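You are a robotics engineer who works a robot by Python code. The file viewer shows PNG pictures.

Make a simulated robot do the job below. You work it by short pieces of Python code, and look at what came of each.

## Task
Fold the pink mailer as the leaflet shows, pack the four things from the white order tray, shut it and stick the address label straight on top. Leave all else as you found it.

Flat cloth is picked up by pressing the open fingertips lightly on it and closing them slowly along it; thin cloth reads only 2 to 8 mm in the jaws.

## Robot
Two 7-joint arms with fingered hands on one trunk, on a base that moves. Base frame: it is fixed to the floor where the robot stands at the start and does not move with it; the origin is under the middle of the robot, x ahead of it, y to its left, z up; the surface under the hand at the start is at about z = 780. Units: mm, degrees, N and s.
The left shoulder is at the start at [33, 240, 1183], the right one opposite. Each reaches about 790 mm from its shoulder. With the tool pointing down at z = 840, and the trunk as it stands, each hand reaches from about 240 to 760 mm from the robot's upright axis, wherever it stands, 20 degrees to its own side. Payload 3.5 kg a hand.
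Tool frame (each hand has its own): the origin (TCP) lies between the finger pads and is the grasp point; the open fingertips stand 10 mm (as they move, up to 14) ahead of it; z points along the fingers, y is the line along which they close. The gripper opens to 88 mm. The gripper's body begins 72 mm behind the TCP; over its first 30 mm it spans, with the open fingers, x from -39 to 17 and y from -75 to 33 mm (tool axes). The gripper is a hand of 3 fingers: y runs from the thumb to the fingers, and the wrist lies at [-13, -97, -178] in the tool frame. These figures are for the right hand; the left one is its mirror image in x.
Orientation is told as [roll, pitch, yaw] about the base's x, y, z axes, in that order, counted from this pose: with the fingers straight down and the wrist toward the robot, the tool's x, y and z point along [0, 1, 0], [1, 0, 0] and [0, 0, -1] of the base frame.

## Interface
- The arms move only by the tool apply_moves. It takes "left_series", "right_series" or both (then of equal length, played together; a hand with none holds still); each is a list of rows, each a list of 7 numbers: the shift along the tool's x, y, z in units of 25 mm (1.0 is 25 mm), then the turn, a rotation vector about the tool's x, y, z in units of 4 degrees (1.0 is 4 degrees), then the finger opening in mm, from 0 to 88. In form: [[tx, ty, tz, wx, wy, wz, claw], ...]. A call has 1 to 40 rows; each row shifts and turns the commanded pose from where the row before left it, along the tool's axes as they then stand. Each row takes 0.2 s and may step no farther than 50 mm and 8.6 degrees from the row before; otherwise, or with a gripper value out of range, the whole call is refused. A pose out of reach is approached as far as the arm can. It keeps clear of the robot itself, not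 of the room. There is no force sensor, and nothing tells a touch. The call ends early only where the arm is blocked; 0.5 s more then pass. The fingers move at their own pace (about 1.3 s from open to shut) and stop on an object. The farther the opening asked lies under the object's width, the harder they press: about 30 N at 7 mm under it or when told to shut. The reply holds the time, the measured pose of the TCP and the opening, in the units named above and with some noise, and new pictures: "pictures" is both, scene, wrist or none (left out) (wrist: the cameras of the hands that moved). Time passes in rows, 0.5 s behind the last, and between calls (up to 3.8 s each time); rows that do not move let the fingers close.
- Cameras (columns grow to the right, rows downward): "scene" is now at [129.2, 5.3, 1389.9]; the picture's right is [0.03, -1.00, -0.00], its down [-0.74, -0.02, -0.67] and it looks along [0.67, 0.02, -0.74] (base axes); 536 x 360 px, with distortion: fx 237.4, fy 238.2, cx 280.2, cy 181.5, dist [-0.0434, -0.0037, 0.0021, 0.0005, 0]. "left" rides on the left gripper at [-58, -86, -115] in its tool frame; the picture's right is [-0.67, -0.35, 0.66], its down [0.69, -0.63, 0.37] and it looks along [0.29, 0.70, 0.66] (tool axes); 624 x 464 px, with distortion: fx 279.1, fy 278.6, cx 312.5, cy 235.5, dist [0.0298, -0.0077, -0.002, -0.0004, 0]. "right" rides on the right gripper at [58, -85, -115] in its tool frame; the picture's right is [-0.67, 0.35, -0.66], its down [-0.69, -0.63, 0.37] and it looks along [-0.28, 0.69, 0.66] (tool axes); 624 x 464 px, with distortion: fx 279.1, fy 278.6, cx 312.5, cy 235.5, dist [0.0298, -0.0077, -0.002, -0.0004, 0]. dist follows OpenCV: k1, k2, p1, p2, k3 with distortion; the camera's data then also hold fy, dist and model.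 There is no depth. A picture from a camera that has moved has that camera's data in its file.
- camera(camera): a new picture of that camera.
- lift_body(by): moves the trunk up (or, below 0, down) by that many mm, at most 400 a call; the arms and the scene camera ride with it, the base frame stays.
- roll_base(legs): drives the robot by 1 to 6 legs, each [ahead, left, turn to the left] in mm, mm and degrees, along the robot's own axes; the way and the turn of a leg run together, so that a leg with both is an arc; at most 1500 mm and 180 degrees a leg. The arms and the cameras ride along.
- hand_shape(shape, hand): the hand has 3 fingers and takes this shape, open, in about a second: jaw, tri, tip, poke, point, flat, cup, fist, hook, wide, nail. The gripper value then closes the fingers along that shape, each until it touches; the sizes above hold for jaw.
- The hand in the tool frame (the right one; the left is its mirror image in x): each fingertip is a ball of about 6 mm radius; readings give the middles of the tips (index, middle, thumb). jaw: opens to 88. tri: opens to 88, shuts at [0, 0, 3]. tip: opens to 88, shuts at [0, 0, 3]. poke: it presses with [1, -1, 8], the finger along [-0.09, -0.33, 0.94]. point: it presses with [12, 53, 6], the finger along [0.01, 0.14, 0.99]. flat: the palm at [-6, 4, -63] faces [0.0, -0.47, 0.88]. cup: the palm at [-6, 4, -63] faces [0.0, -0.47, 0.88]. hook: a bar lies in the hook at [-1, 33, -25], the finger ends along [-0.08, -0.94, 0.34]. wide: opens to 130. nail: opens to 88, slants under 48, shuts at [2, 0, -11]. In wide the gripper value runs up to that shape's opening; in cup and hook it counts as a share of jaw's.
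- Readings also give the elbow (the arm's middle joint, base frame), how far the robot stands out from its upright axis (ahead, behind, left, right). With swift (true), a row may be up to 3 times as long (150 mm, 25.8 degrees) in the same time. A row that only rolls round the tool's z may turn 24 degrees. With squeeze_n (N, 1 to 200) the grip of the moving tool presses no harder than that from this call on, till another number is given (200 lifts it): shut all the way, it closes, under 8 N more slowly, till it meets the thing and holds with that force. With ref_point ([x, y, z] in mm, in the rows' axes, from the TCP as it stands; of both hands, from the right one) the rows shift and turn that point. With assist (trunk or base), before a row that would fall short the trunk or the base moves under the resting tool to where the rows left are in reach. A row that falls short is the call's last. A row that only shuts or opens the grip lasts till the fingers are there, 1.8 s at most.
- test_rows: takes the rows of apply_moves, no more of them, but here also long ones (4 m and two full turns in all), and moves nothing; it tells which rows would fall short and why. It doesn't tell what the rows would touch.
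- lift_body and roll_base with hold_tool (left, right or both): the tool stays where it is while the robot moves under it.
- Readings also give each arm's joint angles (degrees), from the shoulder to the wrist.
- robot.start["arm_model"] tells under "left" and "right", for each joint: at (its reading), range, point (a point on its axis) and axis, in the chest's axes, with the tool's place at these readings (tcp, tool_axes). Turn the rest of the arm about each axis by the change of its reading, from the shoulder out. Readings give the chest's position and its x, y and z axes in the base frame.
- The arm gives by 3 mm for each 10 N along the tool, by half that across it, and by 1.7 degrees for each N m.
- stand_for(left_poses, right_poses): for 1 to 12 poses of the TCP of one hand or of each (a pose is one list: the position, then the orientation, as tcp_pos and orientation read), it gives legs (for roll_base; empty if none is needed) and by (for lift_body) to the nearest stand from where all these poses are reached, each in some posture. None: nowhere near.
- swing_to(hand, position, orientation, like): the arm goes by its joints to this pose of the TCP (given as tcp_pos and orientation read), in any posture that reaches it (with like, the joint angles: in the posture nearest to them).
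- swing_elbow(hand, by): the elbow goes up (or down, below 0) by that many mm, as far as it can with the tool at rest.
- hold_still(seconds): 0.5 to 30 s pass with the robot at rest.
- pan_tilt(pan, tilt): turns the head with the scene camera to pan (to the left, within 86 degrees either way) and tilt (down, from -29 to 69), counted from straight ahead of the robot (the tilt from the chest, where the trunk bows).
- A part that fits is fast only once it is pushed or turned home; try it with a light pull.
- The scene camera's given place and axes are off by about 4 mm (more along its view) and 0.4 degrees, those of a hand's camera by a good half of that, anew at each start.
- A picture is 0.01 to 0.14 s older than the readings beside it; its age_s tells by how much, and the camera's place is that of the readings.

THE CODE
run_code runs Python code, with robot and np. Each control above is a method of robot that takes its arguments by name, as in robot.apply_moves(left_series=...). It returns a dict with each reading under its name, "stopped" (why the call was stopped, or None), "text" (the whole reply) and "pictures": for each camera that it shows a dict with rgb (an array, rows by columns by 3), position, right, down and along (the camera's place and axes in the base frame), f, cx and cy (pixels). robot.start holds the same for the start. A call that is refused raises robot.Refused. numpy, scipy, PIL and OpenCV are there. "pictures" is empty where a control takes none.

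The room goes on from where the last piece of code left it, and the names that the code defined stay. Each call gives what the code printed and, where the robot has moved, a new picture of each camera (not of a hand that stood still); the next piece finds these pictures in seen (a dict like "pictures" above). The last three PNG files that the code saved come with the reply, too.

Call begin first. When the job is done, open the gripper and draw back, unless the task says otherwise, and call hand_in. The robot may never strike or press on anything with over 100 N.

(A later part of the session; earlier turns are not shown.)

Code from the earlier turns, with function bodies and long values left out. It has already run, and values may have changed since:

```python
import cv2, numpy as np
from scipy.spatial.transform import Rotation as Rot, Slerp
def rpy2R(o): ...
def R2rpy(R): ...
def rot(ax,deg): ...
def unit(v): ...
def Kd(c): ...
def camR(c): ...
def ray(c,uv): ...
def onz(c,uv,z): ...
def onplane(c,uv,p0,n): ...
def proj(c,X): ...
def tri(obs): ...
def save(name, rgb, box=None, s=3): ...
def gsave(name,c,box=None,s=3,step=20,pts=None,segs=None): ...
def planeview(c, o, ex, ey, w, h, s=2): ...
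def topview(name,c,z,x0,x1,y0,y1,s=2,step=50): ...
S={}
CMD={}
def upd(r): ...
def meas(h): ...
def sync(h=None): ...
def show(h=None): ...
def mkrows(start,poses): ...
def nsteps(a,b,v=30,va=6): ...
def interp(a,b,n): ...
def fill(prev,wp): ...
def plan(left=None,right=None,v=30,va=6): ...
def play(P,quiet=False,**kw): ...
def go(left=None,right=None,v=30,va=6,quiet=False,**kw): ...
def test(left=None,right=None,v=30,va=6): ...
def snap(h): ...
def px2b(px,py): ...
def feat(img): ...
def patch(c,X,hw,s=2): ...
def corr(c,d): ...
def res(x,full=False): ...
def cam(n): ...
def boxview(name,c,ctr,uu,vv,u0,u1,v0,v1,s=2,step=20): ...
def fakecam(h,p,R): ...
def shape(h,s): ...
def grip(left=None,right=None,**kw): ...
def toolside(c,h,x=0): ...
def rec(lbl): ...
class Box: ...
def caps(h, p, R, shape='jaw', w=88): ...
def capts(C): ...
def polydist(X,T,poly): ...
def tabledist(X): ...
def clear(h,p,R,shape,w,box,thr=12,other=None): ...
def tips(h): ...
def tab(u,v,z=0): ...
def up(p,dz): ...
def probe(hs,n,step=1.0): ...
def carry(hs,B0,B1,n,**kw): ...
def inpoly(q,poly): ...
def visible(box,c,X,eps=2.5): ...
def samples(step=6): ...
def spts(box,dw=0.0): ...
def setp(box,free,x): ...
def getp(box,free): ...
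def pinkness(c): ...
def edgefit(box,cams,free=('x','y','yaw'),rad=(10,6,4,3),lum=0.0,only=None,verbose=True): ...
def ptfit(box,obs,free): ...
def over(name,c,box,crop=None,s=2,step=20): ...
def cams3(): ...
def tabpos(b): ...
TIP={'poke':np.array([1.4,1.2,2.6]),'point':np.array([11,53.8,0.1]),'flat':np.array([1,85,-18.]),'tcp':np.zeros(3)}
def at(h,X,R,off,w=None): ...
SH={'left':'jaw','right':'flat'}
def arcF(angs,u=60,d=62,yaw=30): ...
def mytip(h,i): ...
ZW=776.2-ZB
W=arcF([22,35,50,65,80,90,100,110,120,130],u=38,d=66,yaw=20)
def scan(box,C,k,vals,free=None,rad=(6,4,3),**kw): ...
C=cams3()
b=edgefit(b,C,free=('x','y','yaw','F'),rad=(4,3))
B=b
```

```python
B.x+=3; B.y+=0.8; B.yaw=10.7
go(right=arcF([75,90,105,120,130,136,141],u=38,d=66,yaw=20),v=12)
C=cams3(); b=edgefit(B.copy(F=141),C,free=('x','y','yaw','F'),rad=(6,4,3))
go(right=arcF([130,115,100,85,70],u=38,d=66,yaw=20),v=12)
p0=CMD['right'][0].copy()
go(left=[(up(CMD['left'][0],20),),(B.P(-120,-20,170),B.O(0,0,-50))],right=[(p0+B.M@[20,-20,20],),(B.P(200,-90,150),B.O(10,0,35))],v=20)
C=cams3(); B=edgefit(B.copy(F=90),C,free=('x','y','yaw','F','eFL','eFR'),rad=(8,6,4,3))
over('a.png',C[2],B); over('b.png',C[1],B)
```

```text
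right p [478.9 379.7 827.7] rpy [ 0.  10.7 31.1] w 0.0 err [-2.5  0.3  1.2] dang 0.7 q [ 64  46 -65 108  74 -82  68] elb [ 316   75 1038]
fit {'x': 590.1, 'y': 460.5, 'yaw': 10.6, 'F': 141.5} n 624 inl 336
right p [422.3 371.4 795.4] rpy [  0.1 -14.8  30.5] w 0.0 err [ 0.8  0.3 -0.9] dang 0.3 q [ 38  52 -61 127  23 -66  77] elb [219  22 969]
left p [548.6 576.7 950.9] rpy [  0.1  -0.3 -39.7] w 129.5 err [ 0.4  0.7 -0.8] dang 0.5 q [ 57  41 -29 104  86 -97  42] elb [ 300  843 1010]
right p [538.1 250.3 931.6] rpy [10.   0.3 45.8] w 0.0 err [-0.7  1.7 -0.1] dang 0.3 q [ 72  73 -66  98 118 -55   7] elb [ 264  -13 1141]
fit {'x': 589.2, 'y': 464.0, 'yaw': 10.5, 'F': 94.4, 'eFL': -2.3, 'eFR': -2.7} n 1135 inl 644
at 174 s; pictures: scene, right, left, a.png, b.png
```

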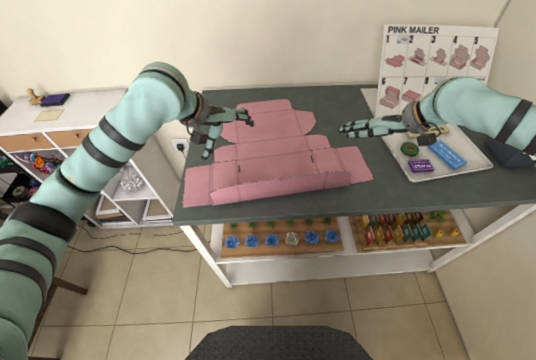

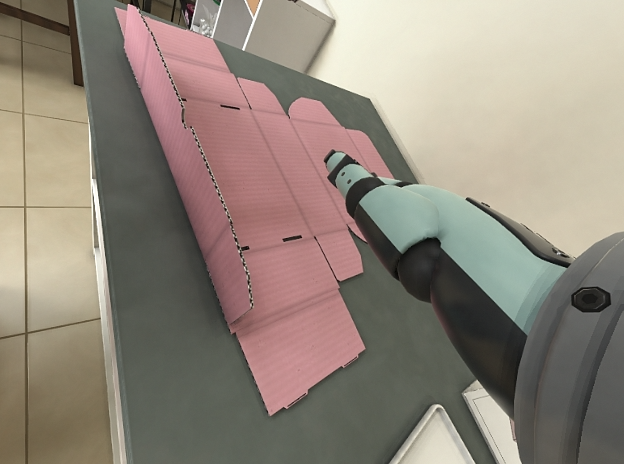

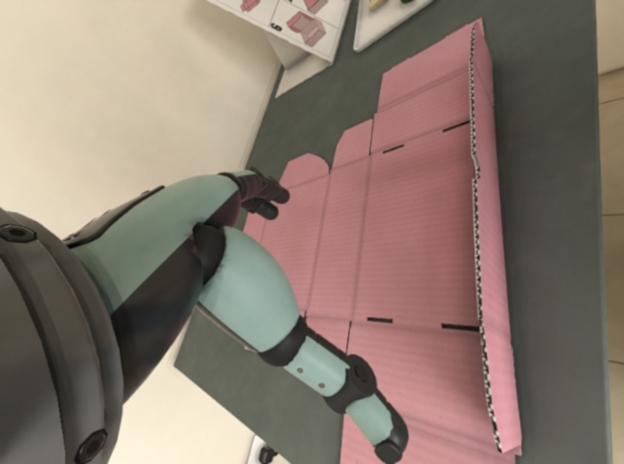

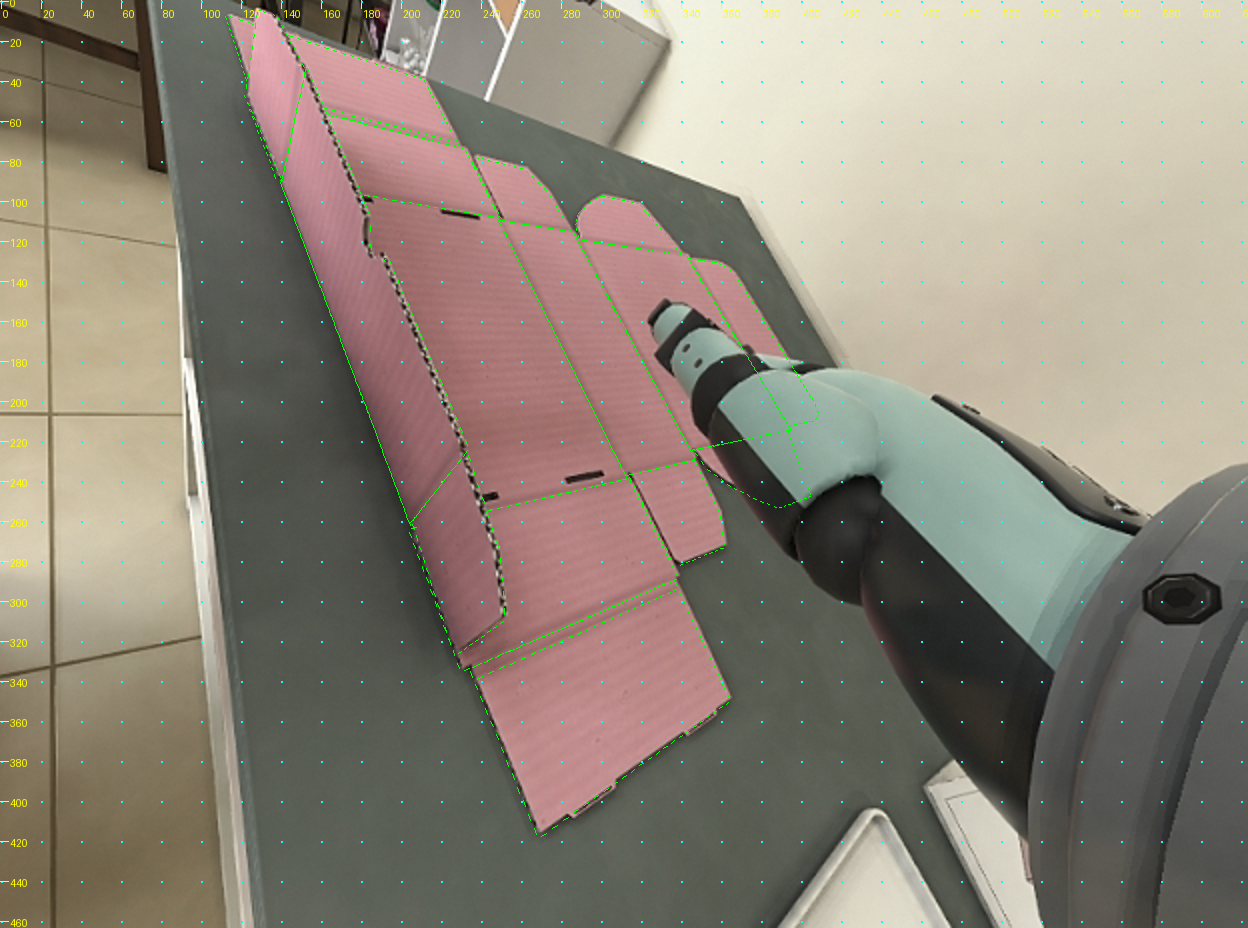

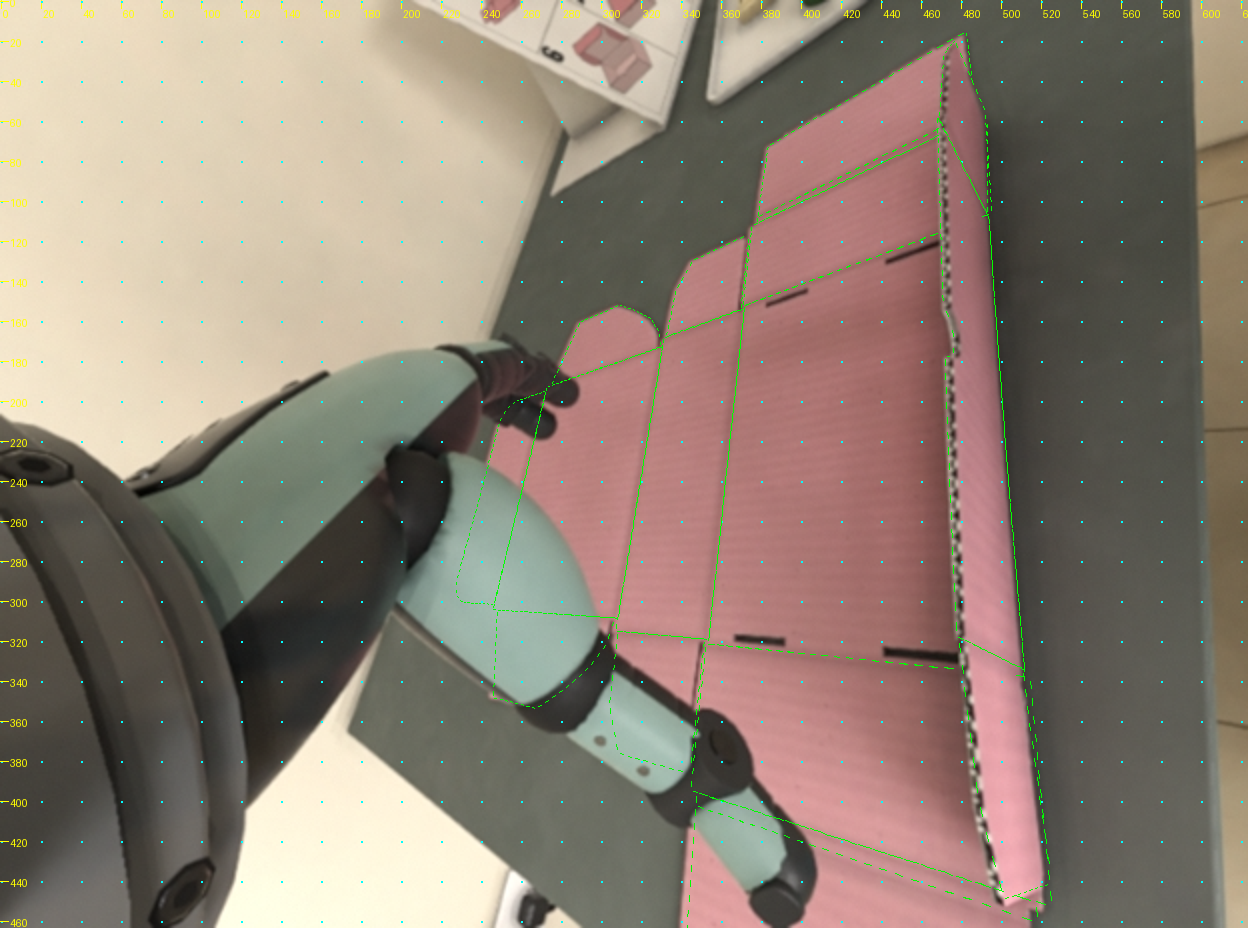

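```python
B.a['eFL']=0; B.a['eFR']=0
go(left=[([480,760,1000],[0,0,-20])],right=[(B.P(120,-90,170),B.O(0,0,15))],quiet=True)
shape('right','jaw'); CMD['right'][2]=88; SH['right']='jaw'
r=upd(robot.roll_base(legs=[[80,110,0]])); sync(); print(S['robot x, y, heading'],r['stopped'])
gp=B.pt('F',32,-75.5-38,0); Rg=B.O(0,0,0)
go(right=[(up(gp,90),Rg,45)]); sync('right')
C=cams3(); B=edgefit(B,C,free=('x','y','yaw','F'),rad=(8,6,4,3))
gp=B.pt('F',32,-75.5-38,0); Rg=B.O(0,0,0)
print(clear('right',gp,Rg,'jaw',45,B))
go(right=[(gp,Rg,45)],v=15)
t=tab(128,150); B2=Box(t[0],t[1],64,**B.a)
test(right=[(B2.pt('F',32,-75.5-38,0),B2.O(0,0,0))])
```

```text
[80.0, 567.5, 0.7] None
right p [524.7 418.9 909.2] rpy [ 0.  -0.1 10.5] w 46.3 err [ 1.1 -0.4 -0.4] dang 0.1 q [ 81  70 -81 134  67 -82 107] elb [ 368  115 1160]
fit {'x': 588.8, 'y': 466.6, 'yaw': 10.3, 'F': 91.7} n 873 inl 509
{}
right p [520.2 422.1 817.6] rpy [ 0.1  0.1 10.2] w 44.6 err [-1.1  0.3 -2.1] dang 0.2 q [ 70  62 -86 127  50 -79 110] elb [ 374  128 1094]
every row is in reach
right fingertips at the last pose, as now bent (base frame): [[593.0, 572.0, 816.0], [606.0, 566.0, 816.0], [573.0, 519.0, 816.0]]
at 184 s; pictures: scene, right, left
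```

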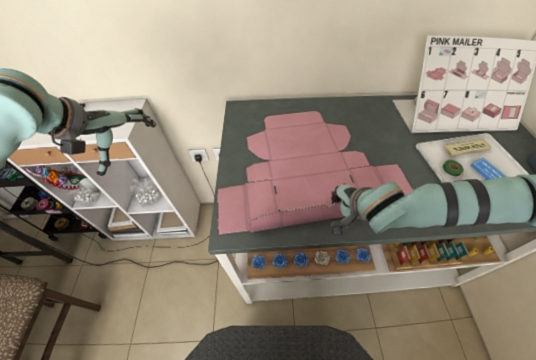

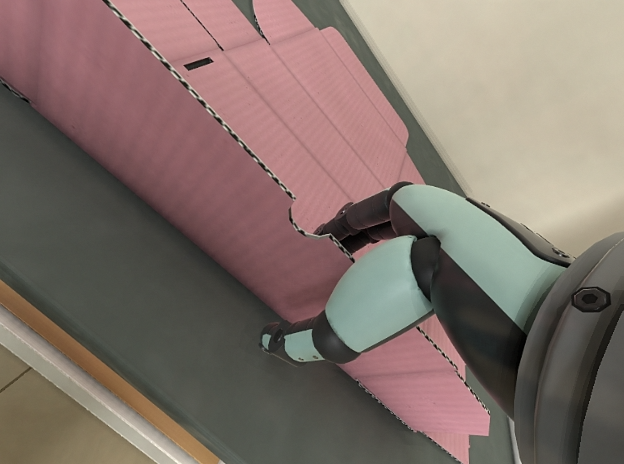

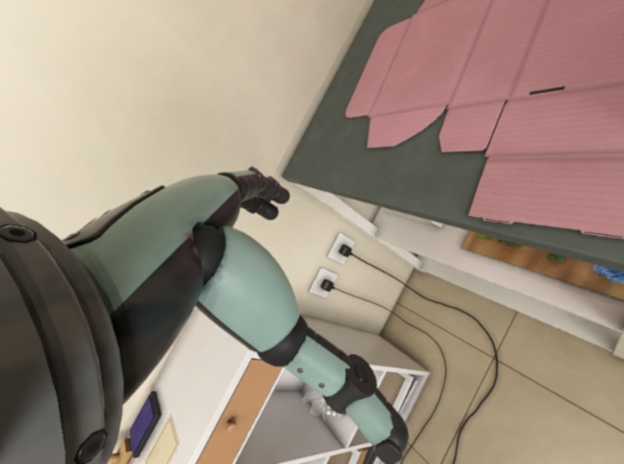

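```python
grip(right=0,squeeze_n=20); robot.hold_still(seconds=1); r=upd(robot.hold_still(seconds=0.5)); show('right'); print(S['right_fingertips'])
Bm=Box((B.x+B2.x)/2,(B.y+B2.y)/2,(B.yaw+B2.yaw)/2,**B.a)
carry(['right'],B,Bm,16)
C=cams3()
def fitpose(b,C,free=('x','y','yaw'),spread=(-12,-6,0,6)):
    best=None
    for dy in spread:
        g=b.P(32,-75.5,0); bb=b.copy(); bb.yaw+=dy; d=g-bb.P(32,-75.5,0); bb.x+=d[0]; bb.y+=d[1]
        bb=edgefit(bb,C[:1],rad=(12,8,5,3)); 
    return bb
bb=fitpose(Bm,C); gsave('a.png',C[0],(150,70,450,280),4,segs=Bm.segs()); print(S['right_fingertips'])
```

```text
right p [520.3 422.1 817.3] rpy [ 0.1  0.1 10.2] w 0.1 err [-1.   0.3 -2.4] dang 0.2 q [ 70  62 -86 127  50 -79 110] elb [ 374  128 1094]
[[4.7, 1.3, 2.2], [-9.6, 3.0, 3.0], [0.6, -6.7, 1.8]]
right p [551.1 474.3 819.9] rpy [-0.1  0.1 37.1] w 0.1 err [ 1.7 -1.4  0.2] dang 0.1 q [ 77  58 -89 116  53 -52  75] elb [ 396  154 1110]
fit {'x': 602.5, 'y': 530.0, 'yaw': 22.9} n 341 inl 204
fit {'x': 602.6, 'y': 529.9, 'yaw': 22.9} n 340 inl 208
fit {'x': 606.3, 'y': 539.0, 'yaw': 35.8} n 192 inl 87
fit {'x': 598.1, 'y': 543.9, 'yaw': 43.3} n 137 inl 53
[[4.4, 4.2, 4.5], [-10.2, 1.2, 2.1], [1.8, -7.3, 1.9]]
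at 191 s; pictures: scene, right, a.png
```

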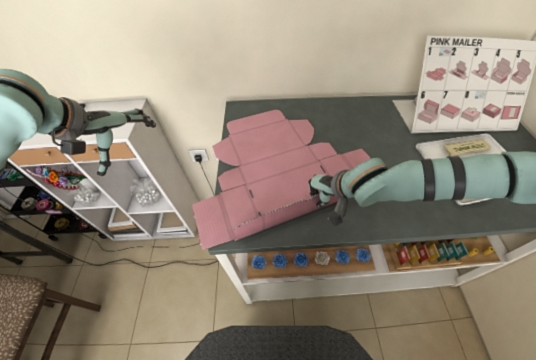

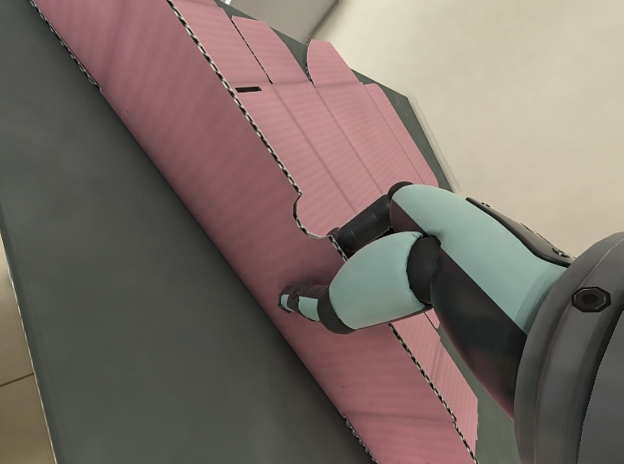

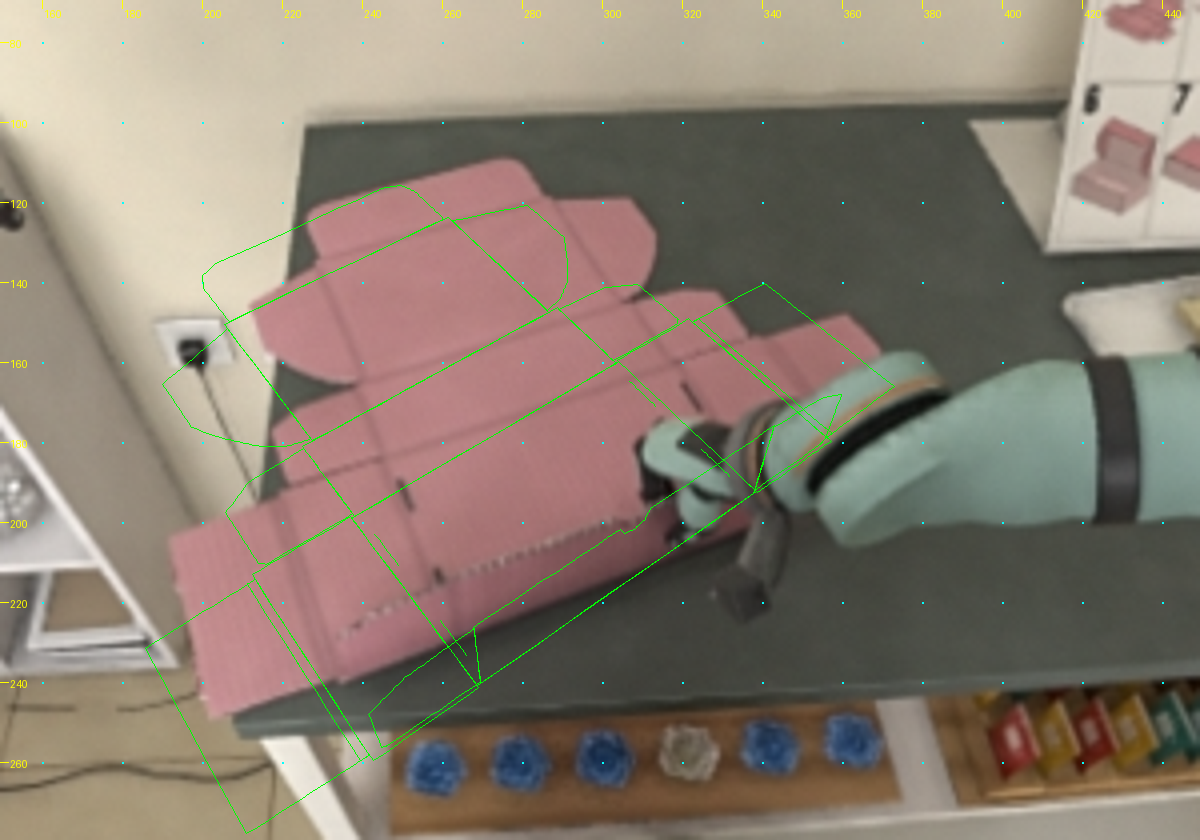

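```python
def fitpose(b,C,g=(32,-75.5,0),spread=(-12,-6,0,6),free=('x','y','yaw')):
    out=[]
    for dy in spread:
        G=b.P(g); bb=b.copy(); bb.yaw+=dy; d=G-bb.P(g); bb.x+=d[0]; bb.y+=d[1]
        bb=edgefit(bb,C[:1],rad=(12,8,5,3),verbose=False); out.append((score(bb,C[:1]),bb))
    bb=max(out,key=lambda t:t[0])[1]
    return edgefit(bb,C,free=free,rad=(6,4,3))
def score(b,C):
    from scipy.ndimage import map_coordinates
    X,D=spts(b,0.5); tot=0
    for c in C:
        g=cv2.GaussianBlur(pinkness(c)[0],(0,0),0.8)
        q=proj(c,X); t=proj(c,X+D)-q; t/=np.linalg.norm(t,axis=1,keepdims=True)+1e-9; nn=np.c_[-t[:,1],t[:,0]]
        H,W=g.shape; ok=visible(b,c,X)&(q[:,0]>3)&(q[:,0]<W-4)&(q[:,1]>3)&(q[:,1]<H-4)
        f=lambda s:map_coordinates(g,[(q+nn*s)[ok,1],(q+nn*s)[ok,0]],order=1,mode='nearest')
        tot+=np.minimum(abs(f(1.5)-f(-1.5)),0.5).sum()
    return tot
p=B2.pt('F',32,-75.5-38,0)
go(right=[(p,B2.O(0,0,14))],v=5,va=2)
C=cams3(); B=fitpose(B2,C,spread=(-18,-12,-6,0,6)); print(tabpos(B)); print(S['right_fingertips'])
over('a.png',C[0],B,(130,90,430,320),4)
```

```text
right p [585.7 544.8 819.3] rpy [ 0.3  0.2 78.2] w 0.1 err [-0.4  0.  -0.4] dang 0.4 q [ 86  44 -94  89 113 -35 -17] elb [ 439  224 1123]
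fit {'x': 639.3, 'y': 596.1, 'yaw': 62.2} n 296 inl 152
(array([160.9, 197.2]), 58.2)
[[5.0, 0.6, 3.7], [-9.5, 4.2, 4.0], [-2.4, -7.4, 2.2]]
at 196 s; pictures: scene, right, a.png
```

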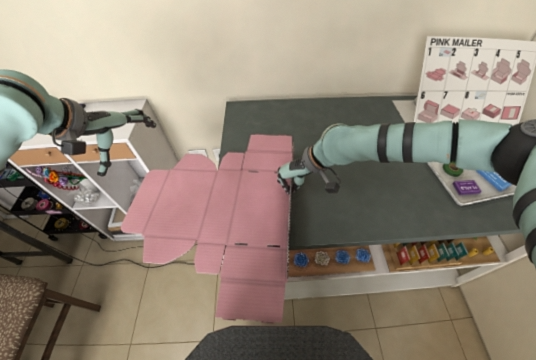

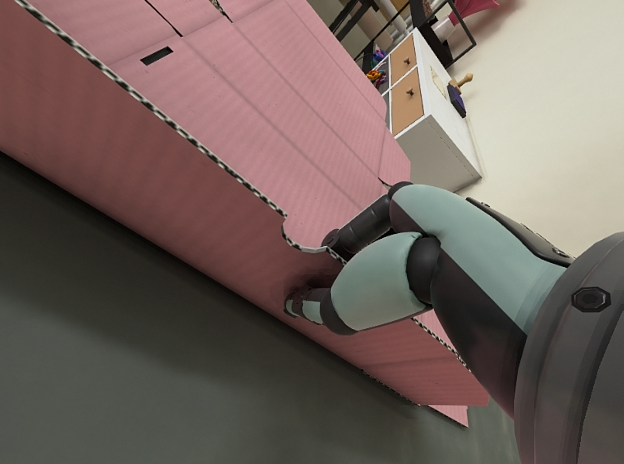

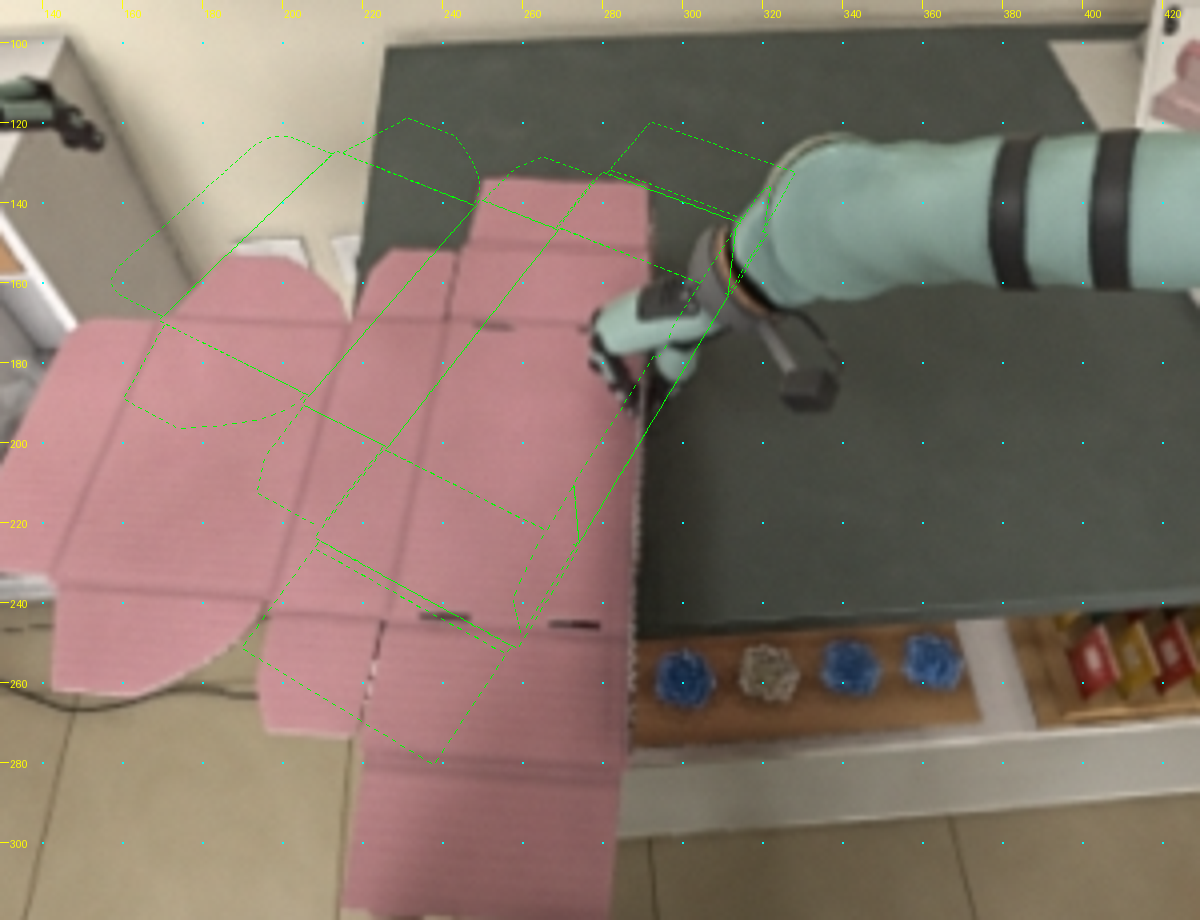

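```python
G=B2.P(32,-75.5,0); bb=B2.copy(); bb.yaw=88; d=G-bb.P(32,-75.5,0); bb.x+=d[0]; bb.y+=d[1]
B=fitpose(bb,C,spread=(-4,0,4),free=('x','y','yaw','F','B','SL')); print(tabpos(B))
over('a.png',C[0],B,(100,90,400,340),4)
print(B.inv(tab(0,100)),B.inv(tab(0,200)),B.inv(tab(100,0)))
```

```text
fit {'x': 561.8, 'y': 617.9, 'yaw': 86.8, 'F': 91.7, 'B': -0.1, 'SL': 0.3} n 867 inl 511
(array([133.8, 121.3]), 82.8)
[-37.9 130.1  -1.2] [ 61.4 142.5  -1.2] [-124.6   18.4   -1.2]
at 196 s; pictures: a.png
```

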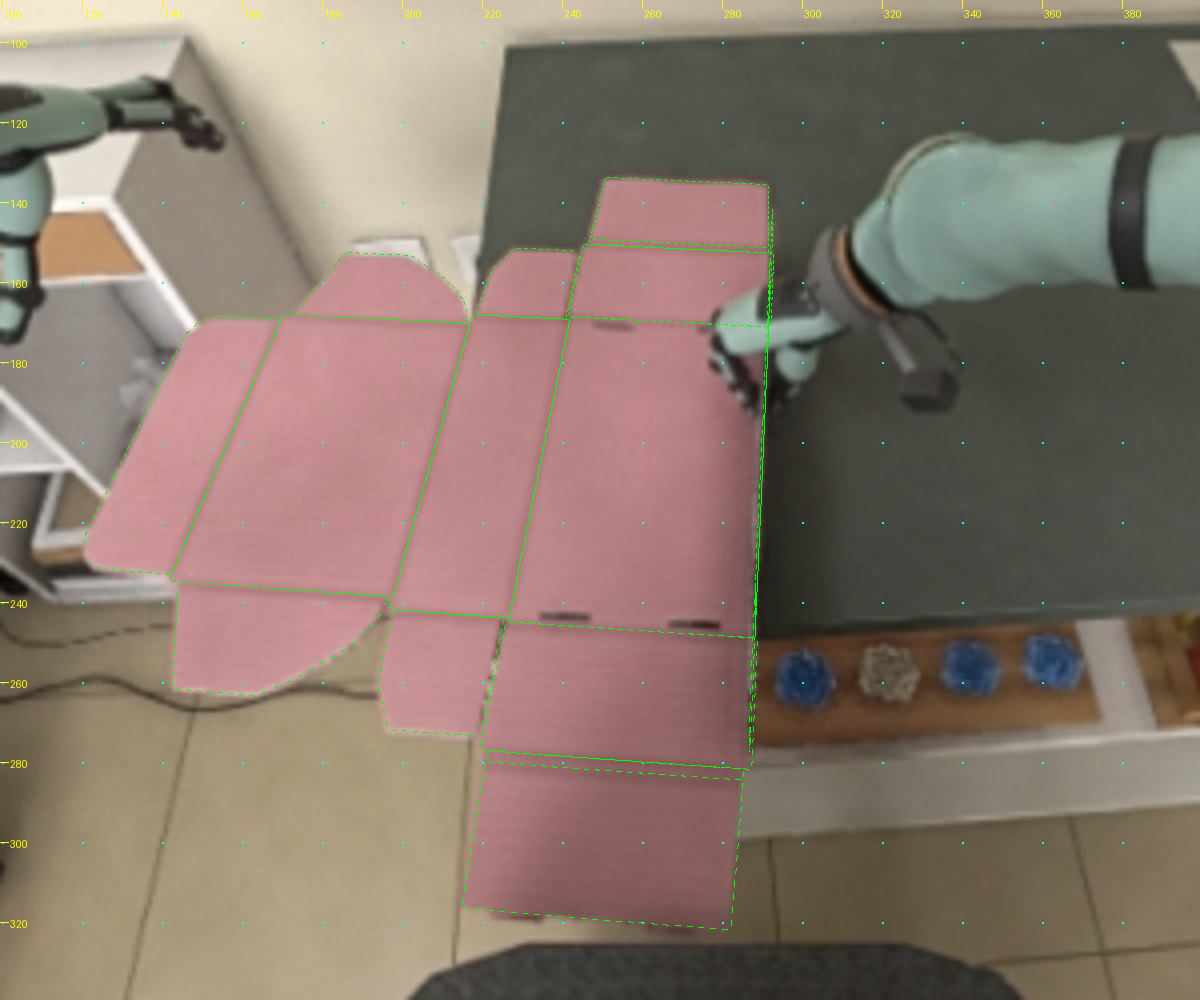

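```python
B.a.update(B=0,SL=0)
go(right=[(None,B.O(0,0,0))],va=2,quiet=True)
grip(right=45); go(right=[(up(CMD['right'][0],80),)],v=15,quiet=True)
shape('right','wide'); CMD['right'][2]=130; SH['right']='wide'
shape('left','flat'); CMD['left'][2]=88; SH['left']='flat'
go(right=[(B.P(0,-5,110),B.O(0,0,-55))]); sync()
C=cams3(); B=edgefit(B,C,free=('x','y','yaw','F'),rad=(8,6,4,3))
holdR=(B.P(0,-10,ZW),B.O(0,0,-55),130)
TIP['flat']=np.array([-8.3,89.4,-15.8])
def arcB(angs,u=-55,yaw=-150):
    W=[]
    for a in angs:
        dd=np.interp(a,[0,30,200],[70,60,60])
        X=B.copy(B=a).pt('B',u,75.5+dd,-7.5); pit=np.interp(a,[0,20,45,90,112,140],[-58,-45,-30,-15,-3,12])
        W.append(at('left',X,B.O(0,pit,yaw),'flat'))
    return W
for a in (-15,0,10,20,45,70,90,105,112):
    p,R,_=arcB([a])[0]; b=B.copy(B=max(a,0)); print(a,clear('left',p,R,'flat',88,b,other=('right',holdR[0],holdR[1],'jaw',88)),clear('right',up(holdR[0],14),holdR[1],'jaw',88,b))
pre=arcB([-18])[0]; back=-(pre[1]@[0,0.82,0.57]); back[2]=0; back=unit(back)
appr=[([330,1000,950],rpy2R([0,-30,-40])),(pre[0]+back*260+[0,0,120],pre[1]),(pre[0]+back*260,pre[1]),pre]
print([a[0] for a in appr]); test(left=appr+arcB(range(0,140,20)))
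```

```text
right p [560.8 615.1 889.1] rpy [-0.3  0.  31.9] w 129.6 err [-0.7  2.1 -2.6] dang 0.3 q [ 106   35 -102  106   67  -57   99] elb [ 455  298 1206]
fit {'x': 553.6, 'y': 613.0, 'yaw': 89.1, 'F': 90.8} n 323 inl 157
-15 {'table': ('mid', 0.9)} {'base': ('index', -0.3), 'table': ('index', 1.7)}
0 {'B': ('mid', 0.1), 'lid': ('mid', 1.5), 'table': ('mid', 5.2)} {'base': ('index', -0.3), 'table': ('index', 1.7)}
10 {'B': ('mid', 0.1), 'lid': ('mid', 2.9), 'table': ('index', 3.3)} {'base': ('index', -0.3), 'table': ('index', 1.7)}
20 {'B': ('mid', 0.0), 'lid': ('mid', 4.5), 'table': ('index', 8.3)} {'base': ('index', -0.3), 'table': ('index', 1.7)}
45 {'B': ('mid', 0.0), 'lid': ('index', 6.3)} {'base': ('index', -0.3), 'table': ('index', 1.7)}
70 {'B': ('index', -0.6), 'lid': ('index', 7.5)} {'base': ('index', -0.3), 'table': ('index', 1.7)}
90 {'B': ('index', -0.3), 'lid': ('index', 7.0)} {'base': ('index', -0.3), 'table': ('index', 1.7)}
105 {'B': ('mid', 0.1), 'lid': ('index', 6.0)} {'base': ('index', -0.3), 'table': ('index', 1.7)}
112 {'B': ('mid', 0.2), 'lid': ('index', 5.8)} {'base': ('index', -0.3), 'table': ('index', 1.7)}
[[330, 1000, 950], array([ 350.6, 1006.4,  788.7]), array([ 350.6, 1006.4,  668.7]), array([477. , 779.2, 668.7])]
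left hand would fall short: row 11, 12 (row 11: joint 5 at its end (1 is at the shoulder); short by 13.0 mm and 3.0 degrees; another posture of the arm reaches the last pose; with assist the robot looks for a place from which the rows are in reach)
left fingertips at the last pose, as now bent (base frame): [[479.0, 664.0, 844.0], [500.0, 666.0, 840.0], [442.0, 682.0, 863.0]]
at 205 s; pictures: scene, right, left
```

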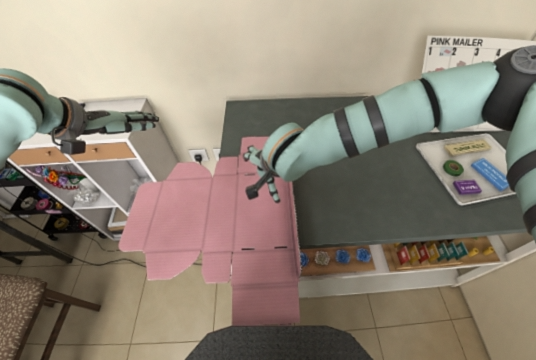

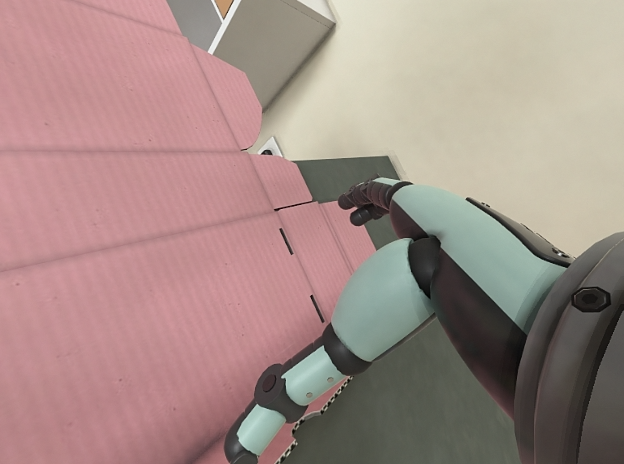

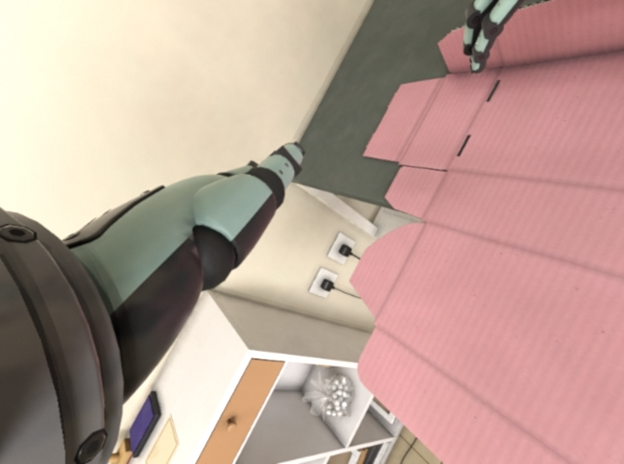

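```python
B=fitpose(B,C,spread=(-3,0,3),free=('x','y','yaw','F')); over('a.png',C[1],B); over('b.png',C[0],B,(100,90,400,340),4)
armsrc=r'''
AM=robot.start['arm_model']
def chest(): return np.array(S['chest position'],float), np.array(S['chest axes'],float).T
def fk(h,q,ch=None):
    m=AM[h]; R=np.eye(3); t=np.zeros(3); pts=[]; axs=[]
    for i in range(7):
        p=R@np.array(m['point'][i])+t; a=R@unit(m['axis'][i]); pts.append(p); axs.append(a)
        Q=Rot.from_rotvec(a*np.radians(q[i]-m['at'][i])).as_matrix(); R=Q@R; t=Q@(t-p)+p
    c,A=ch or chest()
    return c+A@(R@np.array(m['tcp'])+t), A@R@np.array(m['tool_axes']).T, c+np.array(pts)@A.T, np.array(axs)@A.T
def ik(h,p,R,q0,ch=None,it=40):
    q=np.array(q0,float); lo,hi=np.array(AM[h]['range']).T
    for _ in range(it):
        x,Q,pts,axs=fk(h,q,ch); e=np.r_[p-x,Rot.from_matrix(R@Q.T).as_rotvec()*200]
        if np.linalg.norm(e)<0.3: break
        J=np.vstack([np.cross(axs,x-pts).T,axs.T*200]); e=e*min(1,80/np.linalg.norm(e))
        w=np.ones(7); dq=J.T@np.linalg.solve(J@J.T+np.eye(6)*100,e)
        w[((q<=lo+1)&(dq<0))|((q>=hi-1)&(dq>0))]=0; Jw=J*w; dq=Jw.T@np.linalg.solve(Jw@Jw.T+np.eye(6)*100,e)
        q=np.clip(q+np.degrees(dq),lo+1,hi-1)
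    return q,np.linalg.norm(np.r_[p-x,Rot.from_matrix(R@Q.T).as_rotvec()*200])
def postures(h,poses,n=40,ch=None,seed=0,top=6):
    rng=np.random.default_rng(seed); lo,hi=np.array(AM[h]['range']).T; out=[]
    for k in range(n):
        q=rng.uniform(np.maximum(lo,[-30,-10,-90,20,-150,-150,-150]),np.minimum(hi,[100,80,60,130,150,150,150])); Qs=[]
        for ps in poses:
            q,e=ik(h,np.array(ps[0],float),ps[1],q,ch,60 if not Qs else 25)
            if e>1: break
            Qs.append(q)
        else:
            Qs=np.array(Qs); out.append((float(np.minimum(Qs-lo,hi-Qs).min()),Qs))
    out.sort(key=lambda t:-t[0]); res=[]
    for m,Qs in out:
        if all(abs(Qs[0]-r[1][0]).max()>25 for r in res): res.append((m,Qs))
    for m,Qs in res[:top]: print('margin %.0f'%m,np.round(Qs[0]).astype(int),'->',np.round(Qs[-1]).astype(int),'elbow',np.round(fk(h,Qs[0],ch)[2][3]).astype(int),np.round(fk(h,Qs[-1],ch)[2][3]).astype(int))
    if not res: print('no posture')
    return res
def swing(h,p,R,like=None):
    kw={} if like is None else {'like':[float(x) for x in like]}
    r=upd(robot.swing_to(hand=h,position=[float(x) for x in p],orientation=[float(x) for x in R2rpy(R)],**kw))
    if r['stopped']: print('STOPPED',r['stopped'])
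    sync(h); show(h); return r
'''
open('arm.py','w').write(armsrc); exec(armsrc)
for h in('left','right'): print(fk(h,S[h+'_joint angles'])[0]-meas(h)[0], fk(h,S[h+'_joint angles'])[2][3]-S[h+'_elbow'])
show('left')
pre=arcB([-18])[0]
res=postures('left',[(pre[0]+back*200,pre[1]),(pre[0]+back*100,pre[1]),pre]+arcB(range(0,141,20)))
```

```text
fit {'x': 552.7, 'y': 615.3, 'yaw': 93.8, 'F': 90.5} n 699 inl 415
[-2.6 -1.3  2.9] [3.7 1.5 1.6]
[-1.3 -2.3  3.5] [ 0.7  1.  -1.2]
left p [558.  874.7 995.6] rpy [ -0.1  -0.1 -20.2] w 0.0 err [0. 0. 0.] dang 0.0 q [ 34  70  -5 120  99 -97  50] elb [ 256 1075 1055]
margin 10 [  3  47 -31  43 -43 112  -1] -> [ 114   56 -136  131   39  -28   82] elbow [ 137 1020  917] [ 405  944 1253]
margin 10 [ 13  55 -69  44 -14 115 -15] -> [ 58  67 -69 132  76 -69  44] elbow [ 176 1038  941] [ 331 1041 1076]
margin 8 [   7   52  -50   43 -134 -112 -114] -> [  73   69  -86  132 -140   58 -163] elbow [ 155 1031  930] [ 352 1033 1123]
margin 3 [   5   22   40   43  161 -140  -70] -> [  17   12  -10  130   89 -145   35] elbow [139 938 861] [209 860 845]
margin 3 [  0  35   4  43 -79 120   7] -> [  29   46  -32  131 -161  104  153] elbow [122 983 887] [ 266 1001  937]
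margin 1 [  25   56 -100   44  -89 -124 -122] -> [  62   67  -73  132 -141   66 -171] elbow [ 213 1037  950] [ 336 1040 1087]
at 205 s; pictures: a.png, b.png
```

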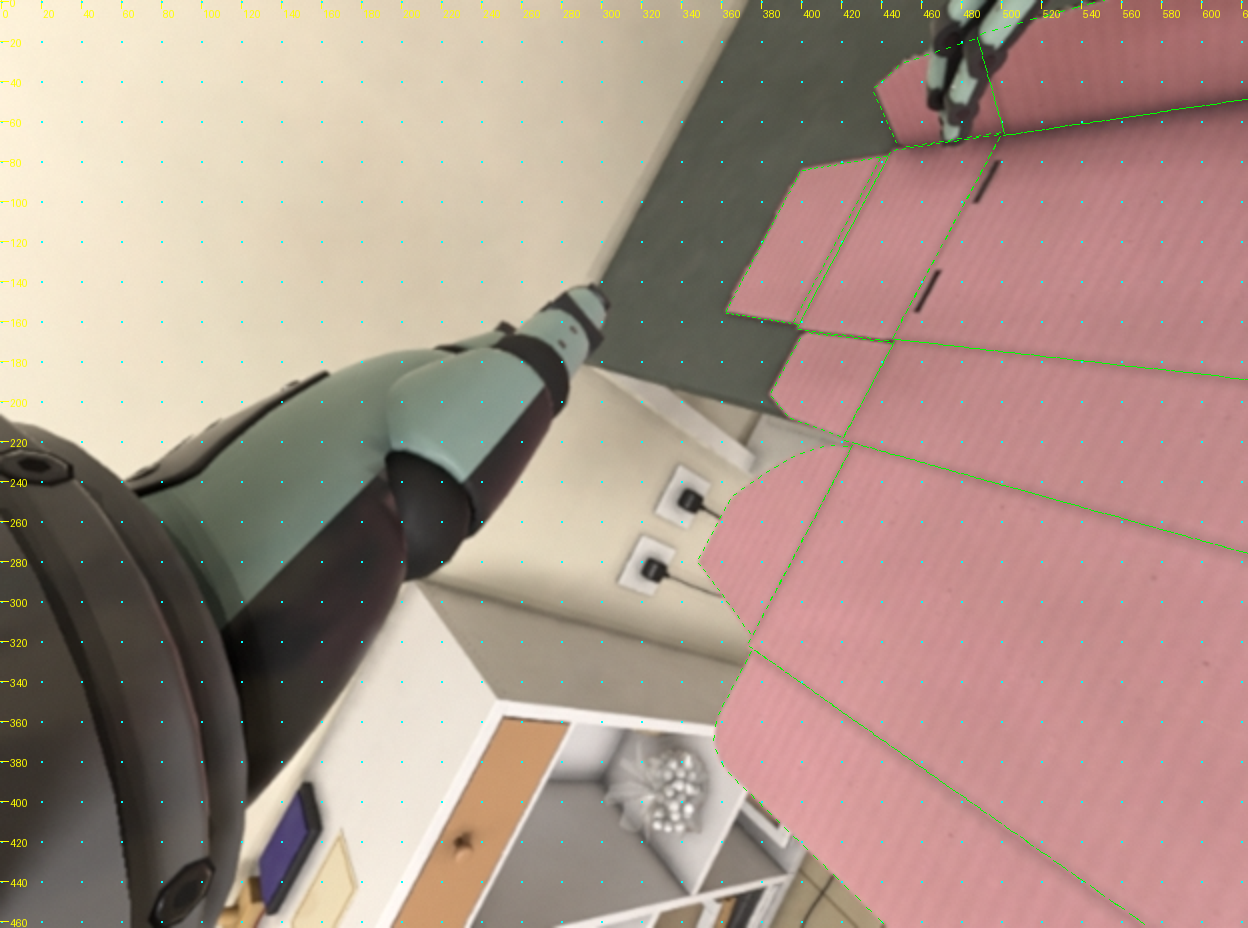

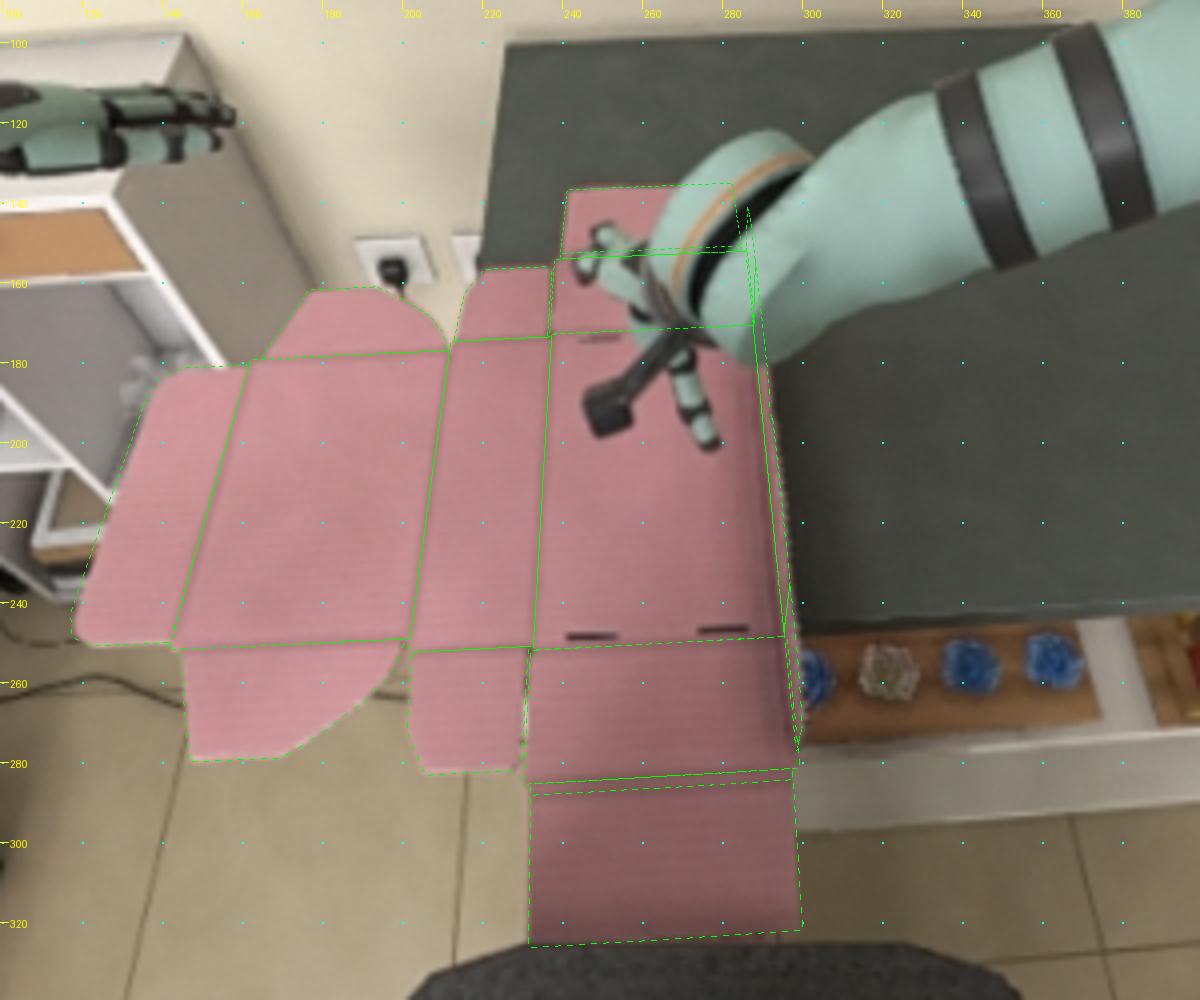

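```python
holdR=(B.P(5,-10,ZW),B.O(0,0,-58),130)
go(right=[(up(holdR[0],60),holdR[1]),(up(holdR[0],10),holdR[1])],v=15); sync('right')
go(right=[(up(holdR[0],-6.5),holdR[1])],v=8); print(B.inv(tips('right')))
def arcB(angs,u=-45,yaw=-150):
    W=[]
    for a in angs:
        dd=np.interp(a,[0,12,40,200],[80,76,60,60])
        X=B.copy(B=a).pt('B',u,75.5+dd,-7.5); pit=np.interp(a,[0,20,45,90,112,140],[-56,-45,-30,-15,-3,12])
        W.append(at('left',X,B.O(0,pit,yaw),'flat'))
    return W
for a in (-10,0,10,20,45,70,90,105,112):
    p,R,_=arcB([a])[0]; b=B.copy(B=max(a,0)); print(a,clear('left',p,R,'flat',88,b,other=('right',holdR[0],holdR[1],'jaw',88)),clear('right',up(holdR[0],14),holdR[1],'jaw',88,b))
pre=arcB([-12])[0]; back=-(pre[1]@[0,0.82,0.57]); back[2]=0; back=unit(back)
for d in (0,100,200,260,300): print(d,pre[0]+back*d,clear('left',pre[0]+back*d,pre[1],'flat',88,B,thr=40), clear('left',pre[0]+back*d+[0,0,40],pre[1],'flat',88,B,thr=40))
P1=pre[0]+back*290
for via in ([(up(P1,260),rpy2R([0,-10,-56])),(up(P1,200),pre[1])],[(up(P1,260),rpy2R([0,-56,-10])),(up(P1,100),rpy2R([0,-56,-10]))],[(up(P1,250)+[120,-80,0],rpy2R([0,0,-56])),(up(P1,250)+[120,-80,0],pre[1]),(up(P1,200),pre[1])]):
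    test(left=via+[(P1,pre[1]),pre]+arcB(range(0,121,20)))
```

```text
right p [557.9 604.2 789. ] rpy [ 0.4  0.1 36. ] w 129.6 err [-0.5 -1.5  2.8] dang 0.4 q [  92   31 -105  100   50  -51   97] elb [ 455  292 1126]
right p [559.3 604.3 775.3] rpy [-0.4 -0.7 35.4] w 130.1 err [ 0.9 -1.4  5.6] dang 0.9 q [  90   30 -104   97   47  -52   98] elb [ 454  297 1107]
[[ 63.9  29.5   7.3]
 [ 71.8  18.    7.9]
 [-55.2 -48.9   7.3]]
-10 {'table': ('index', 10.0)} {'base': ('index', -0.3), 'table': ('index', 1.7)}
0 {'B': ('mid', 1.5), 'lid': ('mid', 0.1)} {'base': ('index', -0.3), 'table': ('index', 1.7)}
10 {'B': ('mid', 0.2), 'lid': ('mid', 0.1), 'table': ('index', 10.2)} {'base': ('index', -0.3), 'table': ('index', 1.7)}
20 {'B': ('mid', 0.0), 'lid': ('mid', 1.0)} {'base': ('index', -0.3), 'table': ('index', 1.7)}
45 {'B': ('mid', 0.0), 'lid': ('index', 6.3)} {'base': ('index', -0.3), 'table': ('index', 1.7)}
70 {'B': ('index', -0.6), 'lid': ('index', 7.5)} {'base': ('index', -0.3), 'table': ('index', 1.7)}
90 {'B': ('index', -0.3), 'lid': ('index', 7.0)} {'base': ('index', -0.3), 'table': ('index', 1.7)}
105 {'B': ('mid', 0.1), 'lid': ('index', 6.0)} {'base': ('index', -0.3), 'table': ('index', 1.7)}
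112 {'B': ('mid', 0.2), 'lid': ('index', 5.8)} {'base': ('index', -0.3), 'lid': ('cam', 6.9), 'dL': ('cam', 6.7), 'table': ('index', 1.7)}
0 [470.2 790.2 674.8] {'B': ('mid', 16.6), 'lid': ('mid', 16.6), 'dL': ('thumb', 39.3), 'table': ('index', 9.2)} {'B': ('index', 4.8), 'lid': ('index', -8.2), 'tuck': ('flange', 8.1), 'eBL': ('thumb', 18.2), 'dL': ('thumb', 1.6), 'table': ('index', 14.2)}
100 [414.6 873.3 674.8] {'lid': ('mid', 16.6), 'tuck': ('mid', 37.7), 'dL': ('mid', 20.6)} {'lid': ('mid', -3.9), 'tuck': ('mid', 12.1), 'dL': ('index', -8.2)}
200 [358.9 956.3 674.8] {'tuck': ('mid', 39.7)} {'tuck': ('mid', 36.7)}
260 [ 325.5 1006.2  674.8] {} {}
300 [ 303.2 1039.4  674.8] {} {}
left hand would fall short: row 11, 12, 13, 14, 15, 16, 17, 18 (row 11: joint 5 at its end (1 is at the shoulder); short by 10.0 mm and 10.0 degrees; another posture of the arm reaches the last pose; with assist the robot looks for a place from which the rows are in reach)
left fingertips at the last pose, as now bent (base frame): [[485.0, 661.0, 843.0], [505.0, 665.0, 839.0], [446.0, 675.0, 862.0]]
left hand would fall short: row 15, 16, 17 (row 15: joint 5 at its end (1 is at the shoulder); short by 7.0 mm and 4.0 degrees; another posture of the arm reaches the last pose; with assist the robot looks for a place from which the rows are in reach)
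left fingertips at the last pose, as now bent (base frame): [[485.0, 661.0, 843.0], [505.0, 665.0, 839.0], [446.0, 676.0, 862.0]]
left hand would fall short: row 12, 13, 14, 15, 16, 17, 18 (row 12: joint 5 at its end (1 is at the shoulder); short by 43.0 mm and 0.0 degrees; another posture of the arm reaches the last pose; with assist the robot looks for a place from which the rows are in reach)
left fingertips at the last pose, as now bent (base frame): [[485.0, 661.0, 843.0], [505.0, 665.0, 838.0], [446.0, 675.0, 861.0]]
at 208 s; pictures: scene, right
```

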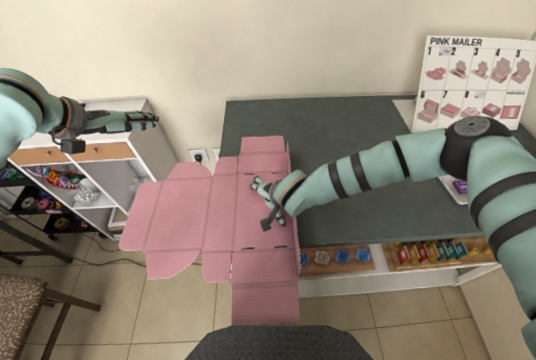

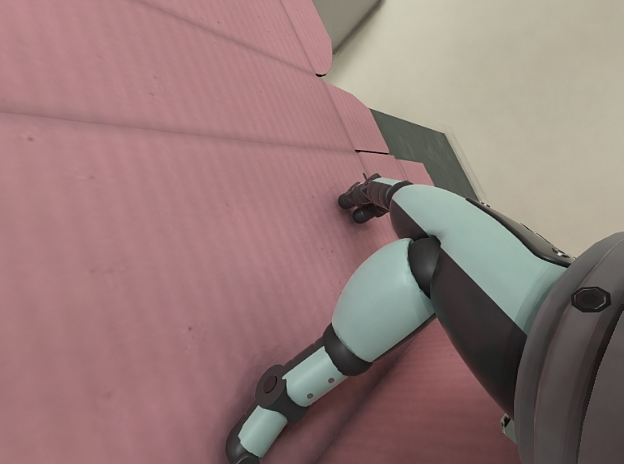

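```python
P1=pre[0]+back*250
path=[(up(P1,300)+[0,40,0],pre[1]),(up(P1,150),pre[1]),(P1,pre[1]),(pre[0]+back*100,pre[1]),pre]+arcB(range(0,141,20))
res=postures('left',path,n=60)
go(left=[(up(P1,330)+[20,60,0],rpy2R([0,-10,-20]))])
```

```text
margin 12 [ 16 116 -82  96  -1 124 -19] -> [ 50  63 -57 129  80 -77  40] elbow [ 150 1090 1242] [ 317 1037 1041]
margin 12 [-46 123 -32  93   0 139 -36] -> [ 113   58 -133  129   47  -27   73] elbow [ 199 1078 1246] [ 400  952 1246]
margin 10 [-35  55  39  94 -50 102  54] -> [  36   53  -40  129 -152   93  162] elbow [  -9 1056 1026] [ 287 1019  975]
margin 5 [-56  79  27  92 -18  99  25] -> [ 119   51 -142  129   28  -22   93] elbow [  21 1092 1151] [ 408  918 1270]
margin 5 [ -10  117  -59   95  -89 -128 -112] -> [  70   69  -82  130 -137   59 -167] elbow [ 162 1088 1244] [ 348 1033 1114]
margin 1 [ -46   68   32   93 -153  -98  -81] -> [  87   68 -102  130 -136   47 -155] elbow [  -5 1079 1094] [ 368 1015 1165]
left p [ 349.6 1057.6 1006.1] rpy [  0.3 -10.  -20. ] w 0.0 err [-1.4 -0.3  1.3] dang 0.3 q [ -22   49   65  125  128 -106   12] elb [  18 1049  984]
at 212 s; pictures: scene, left
```

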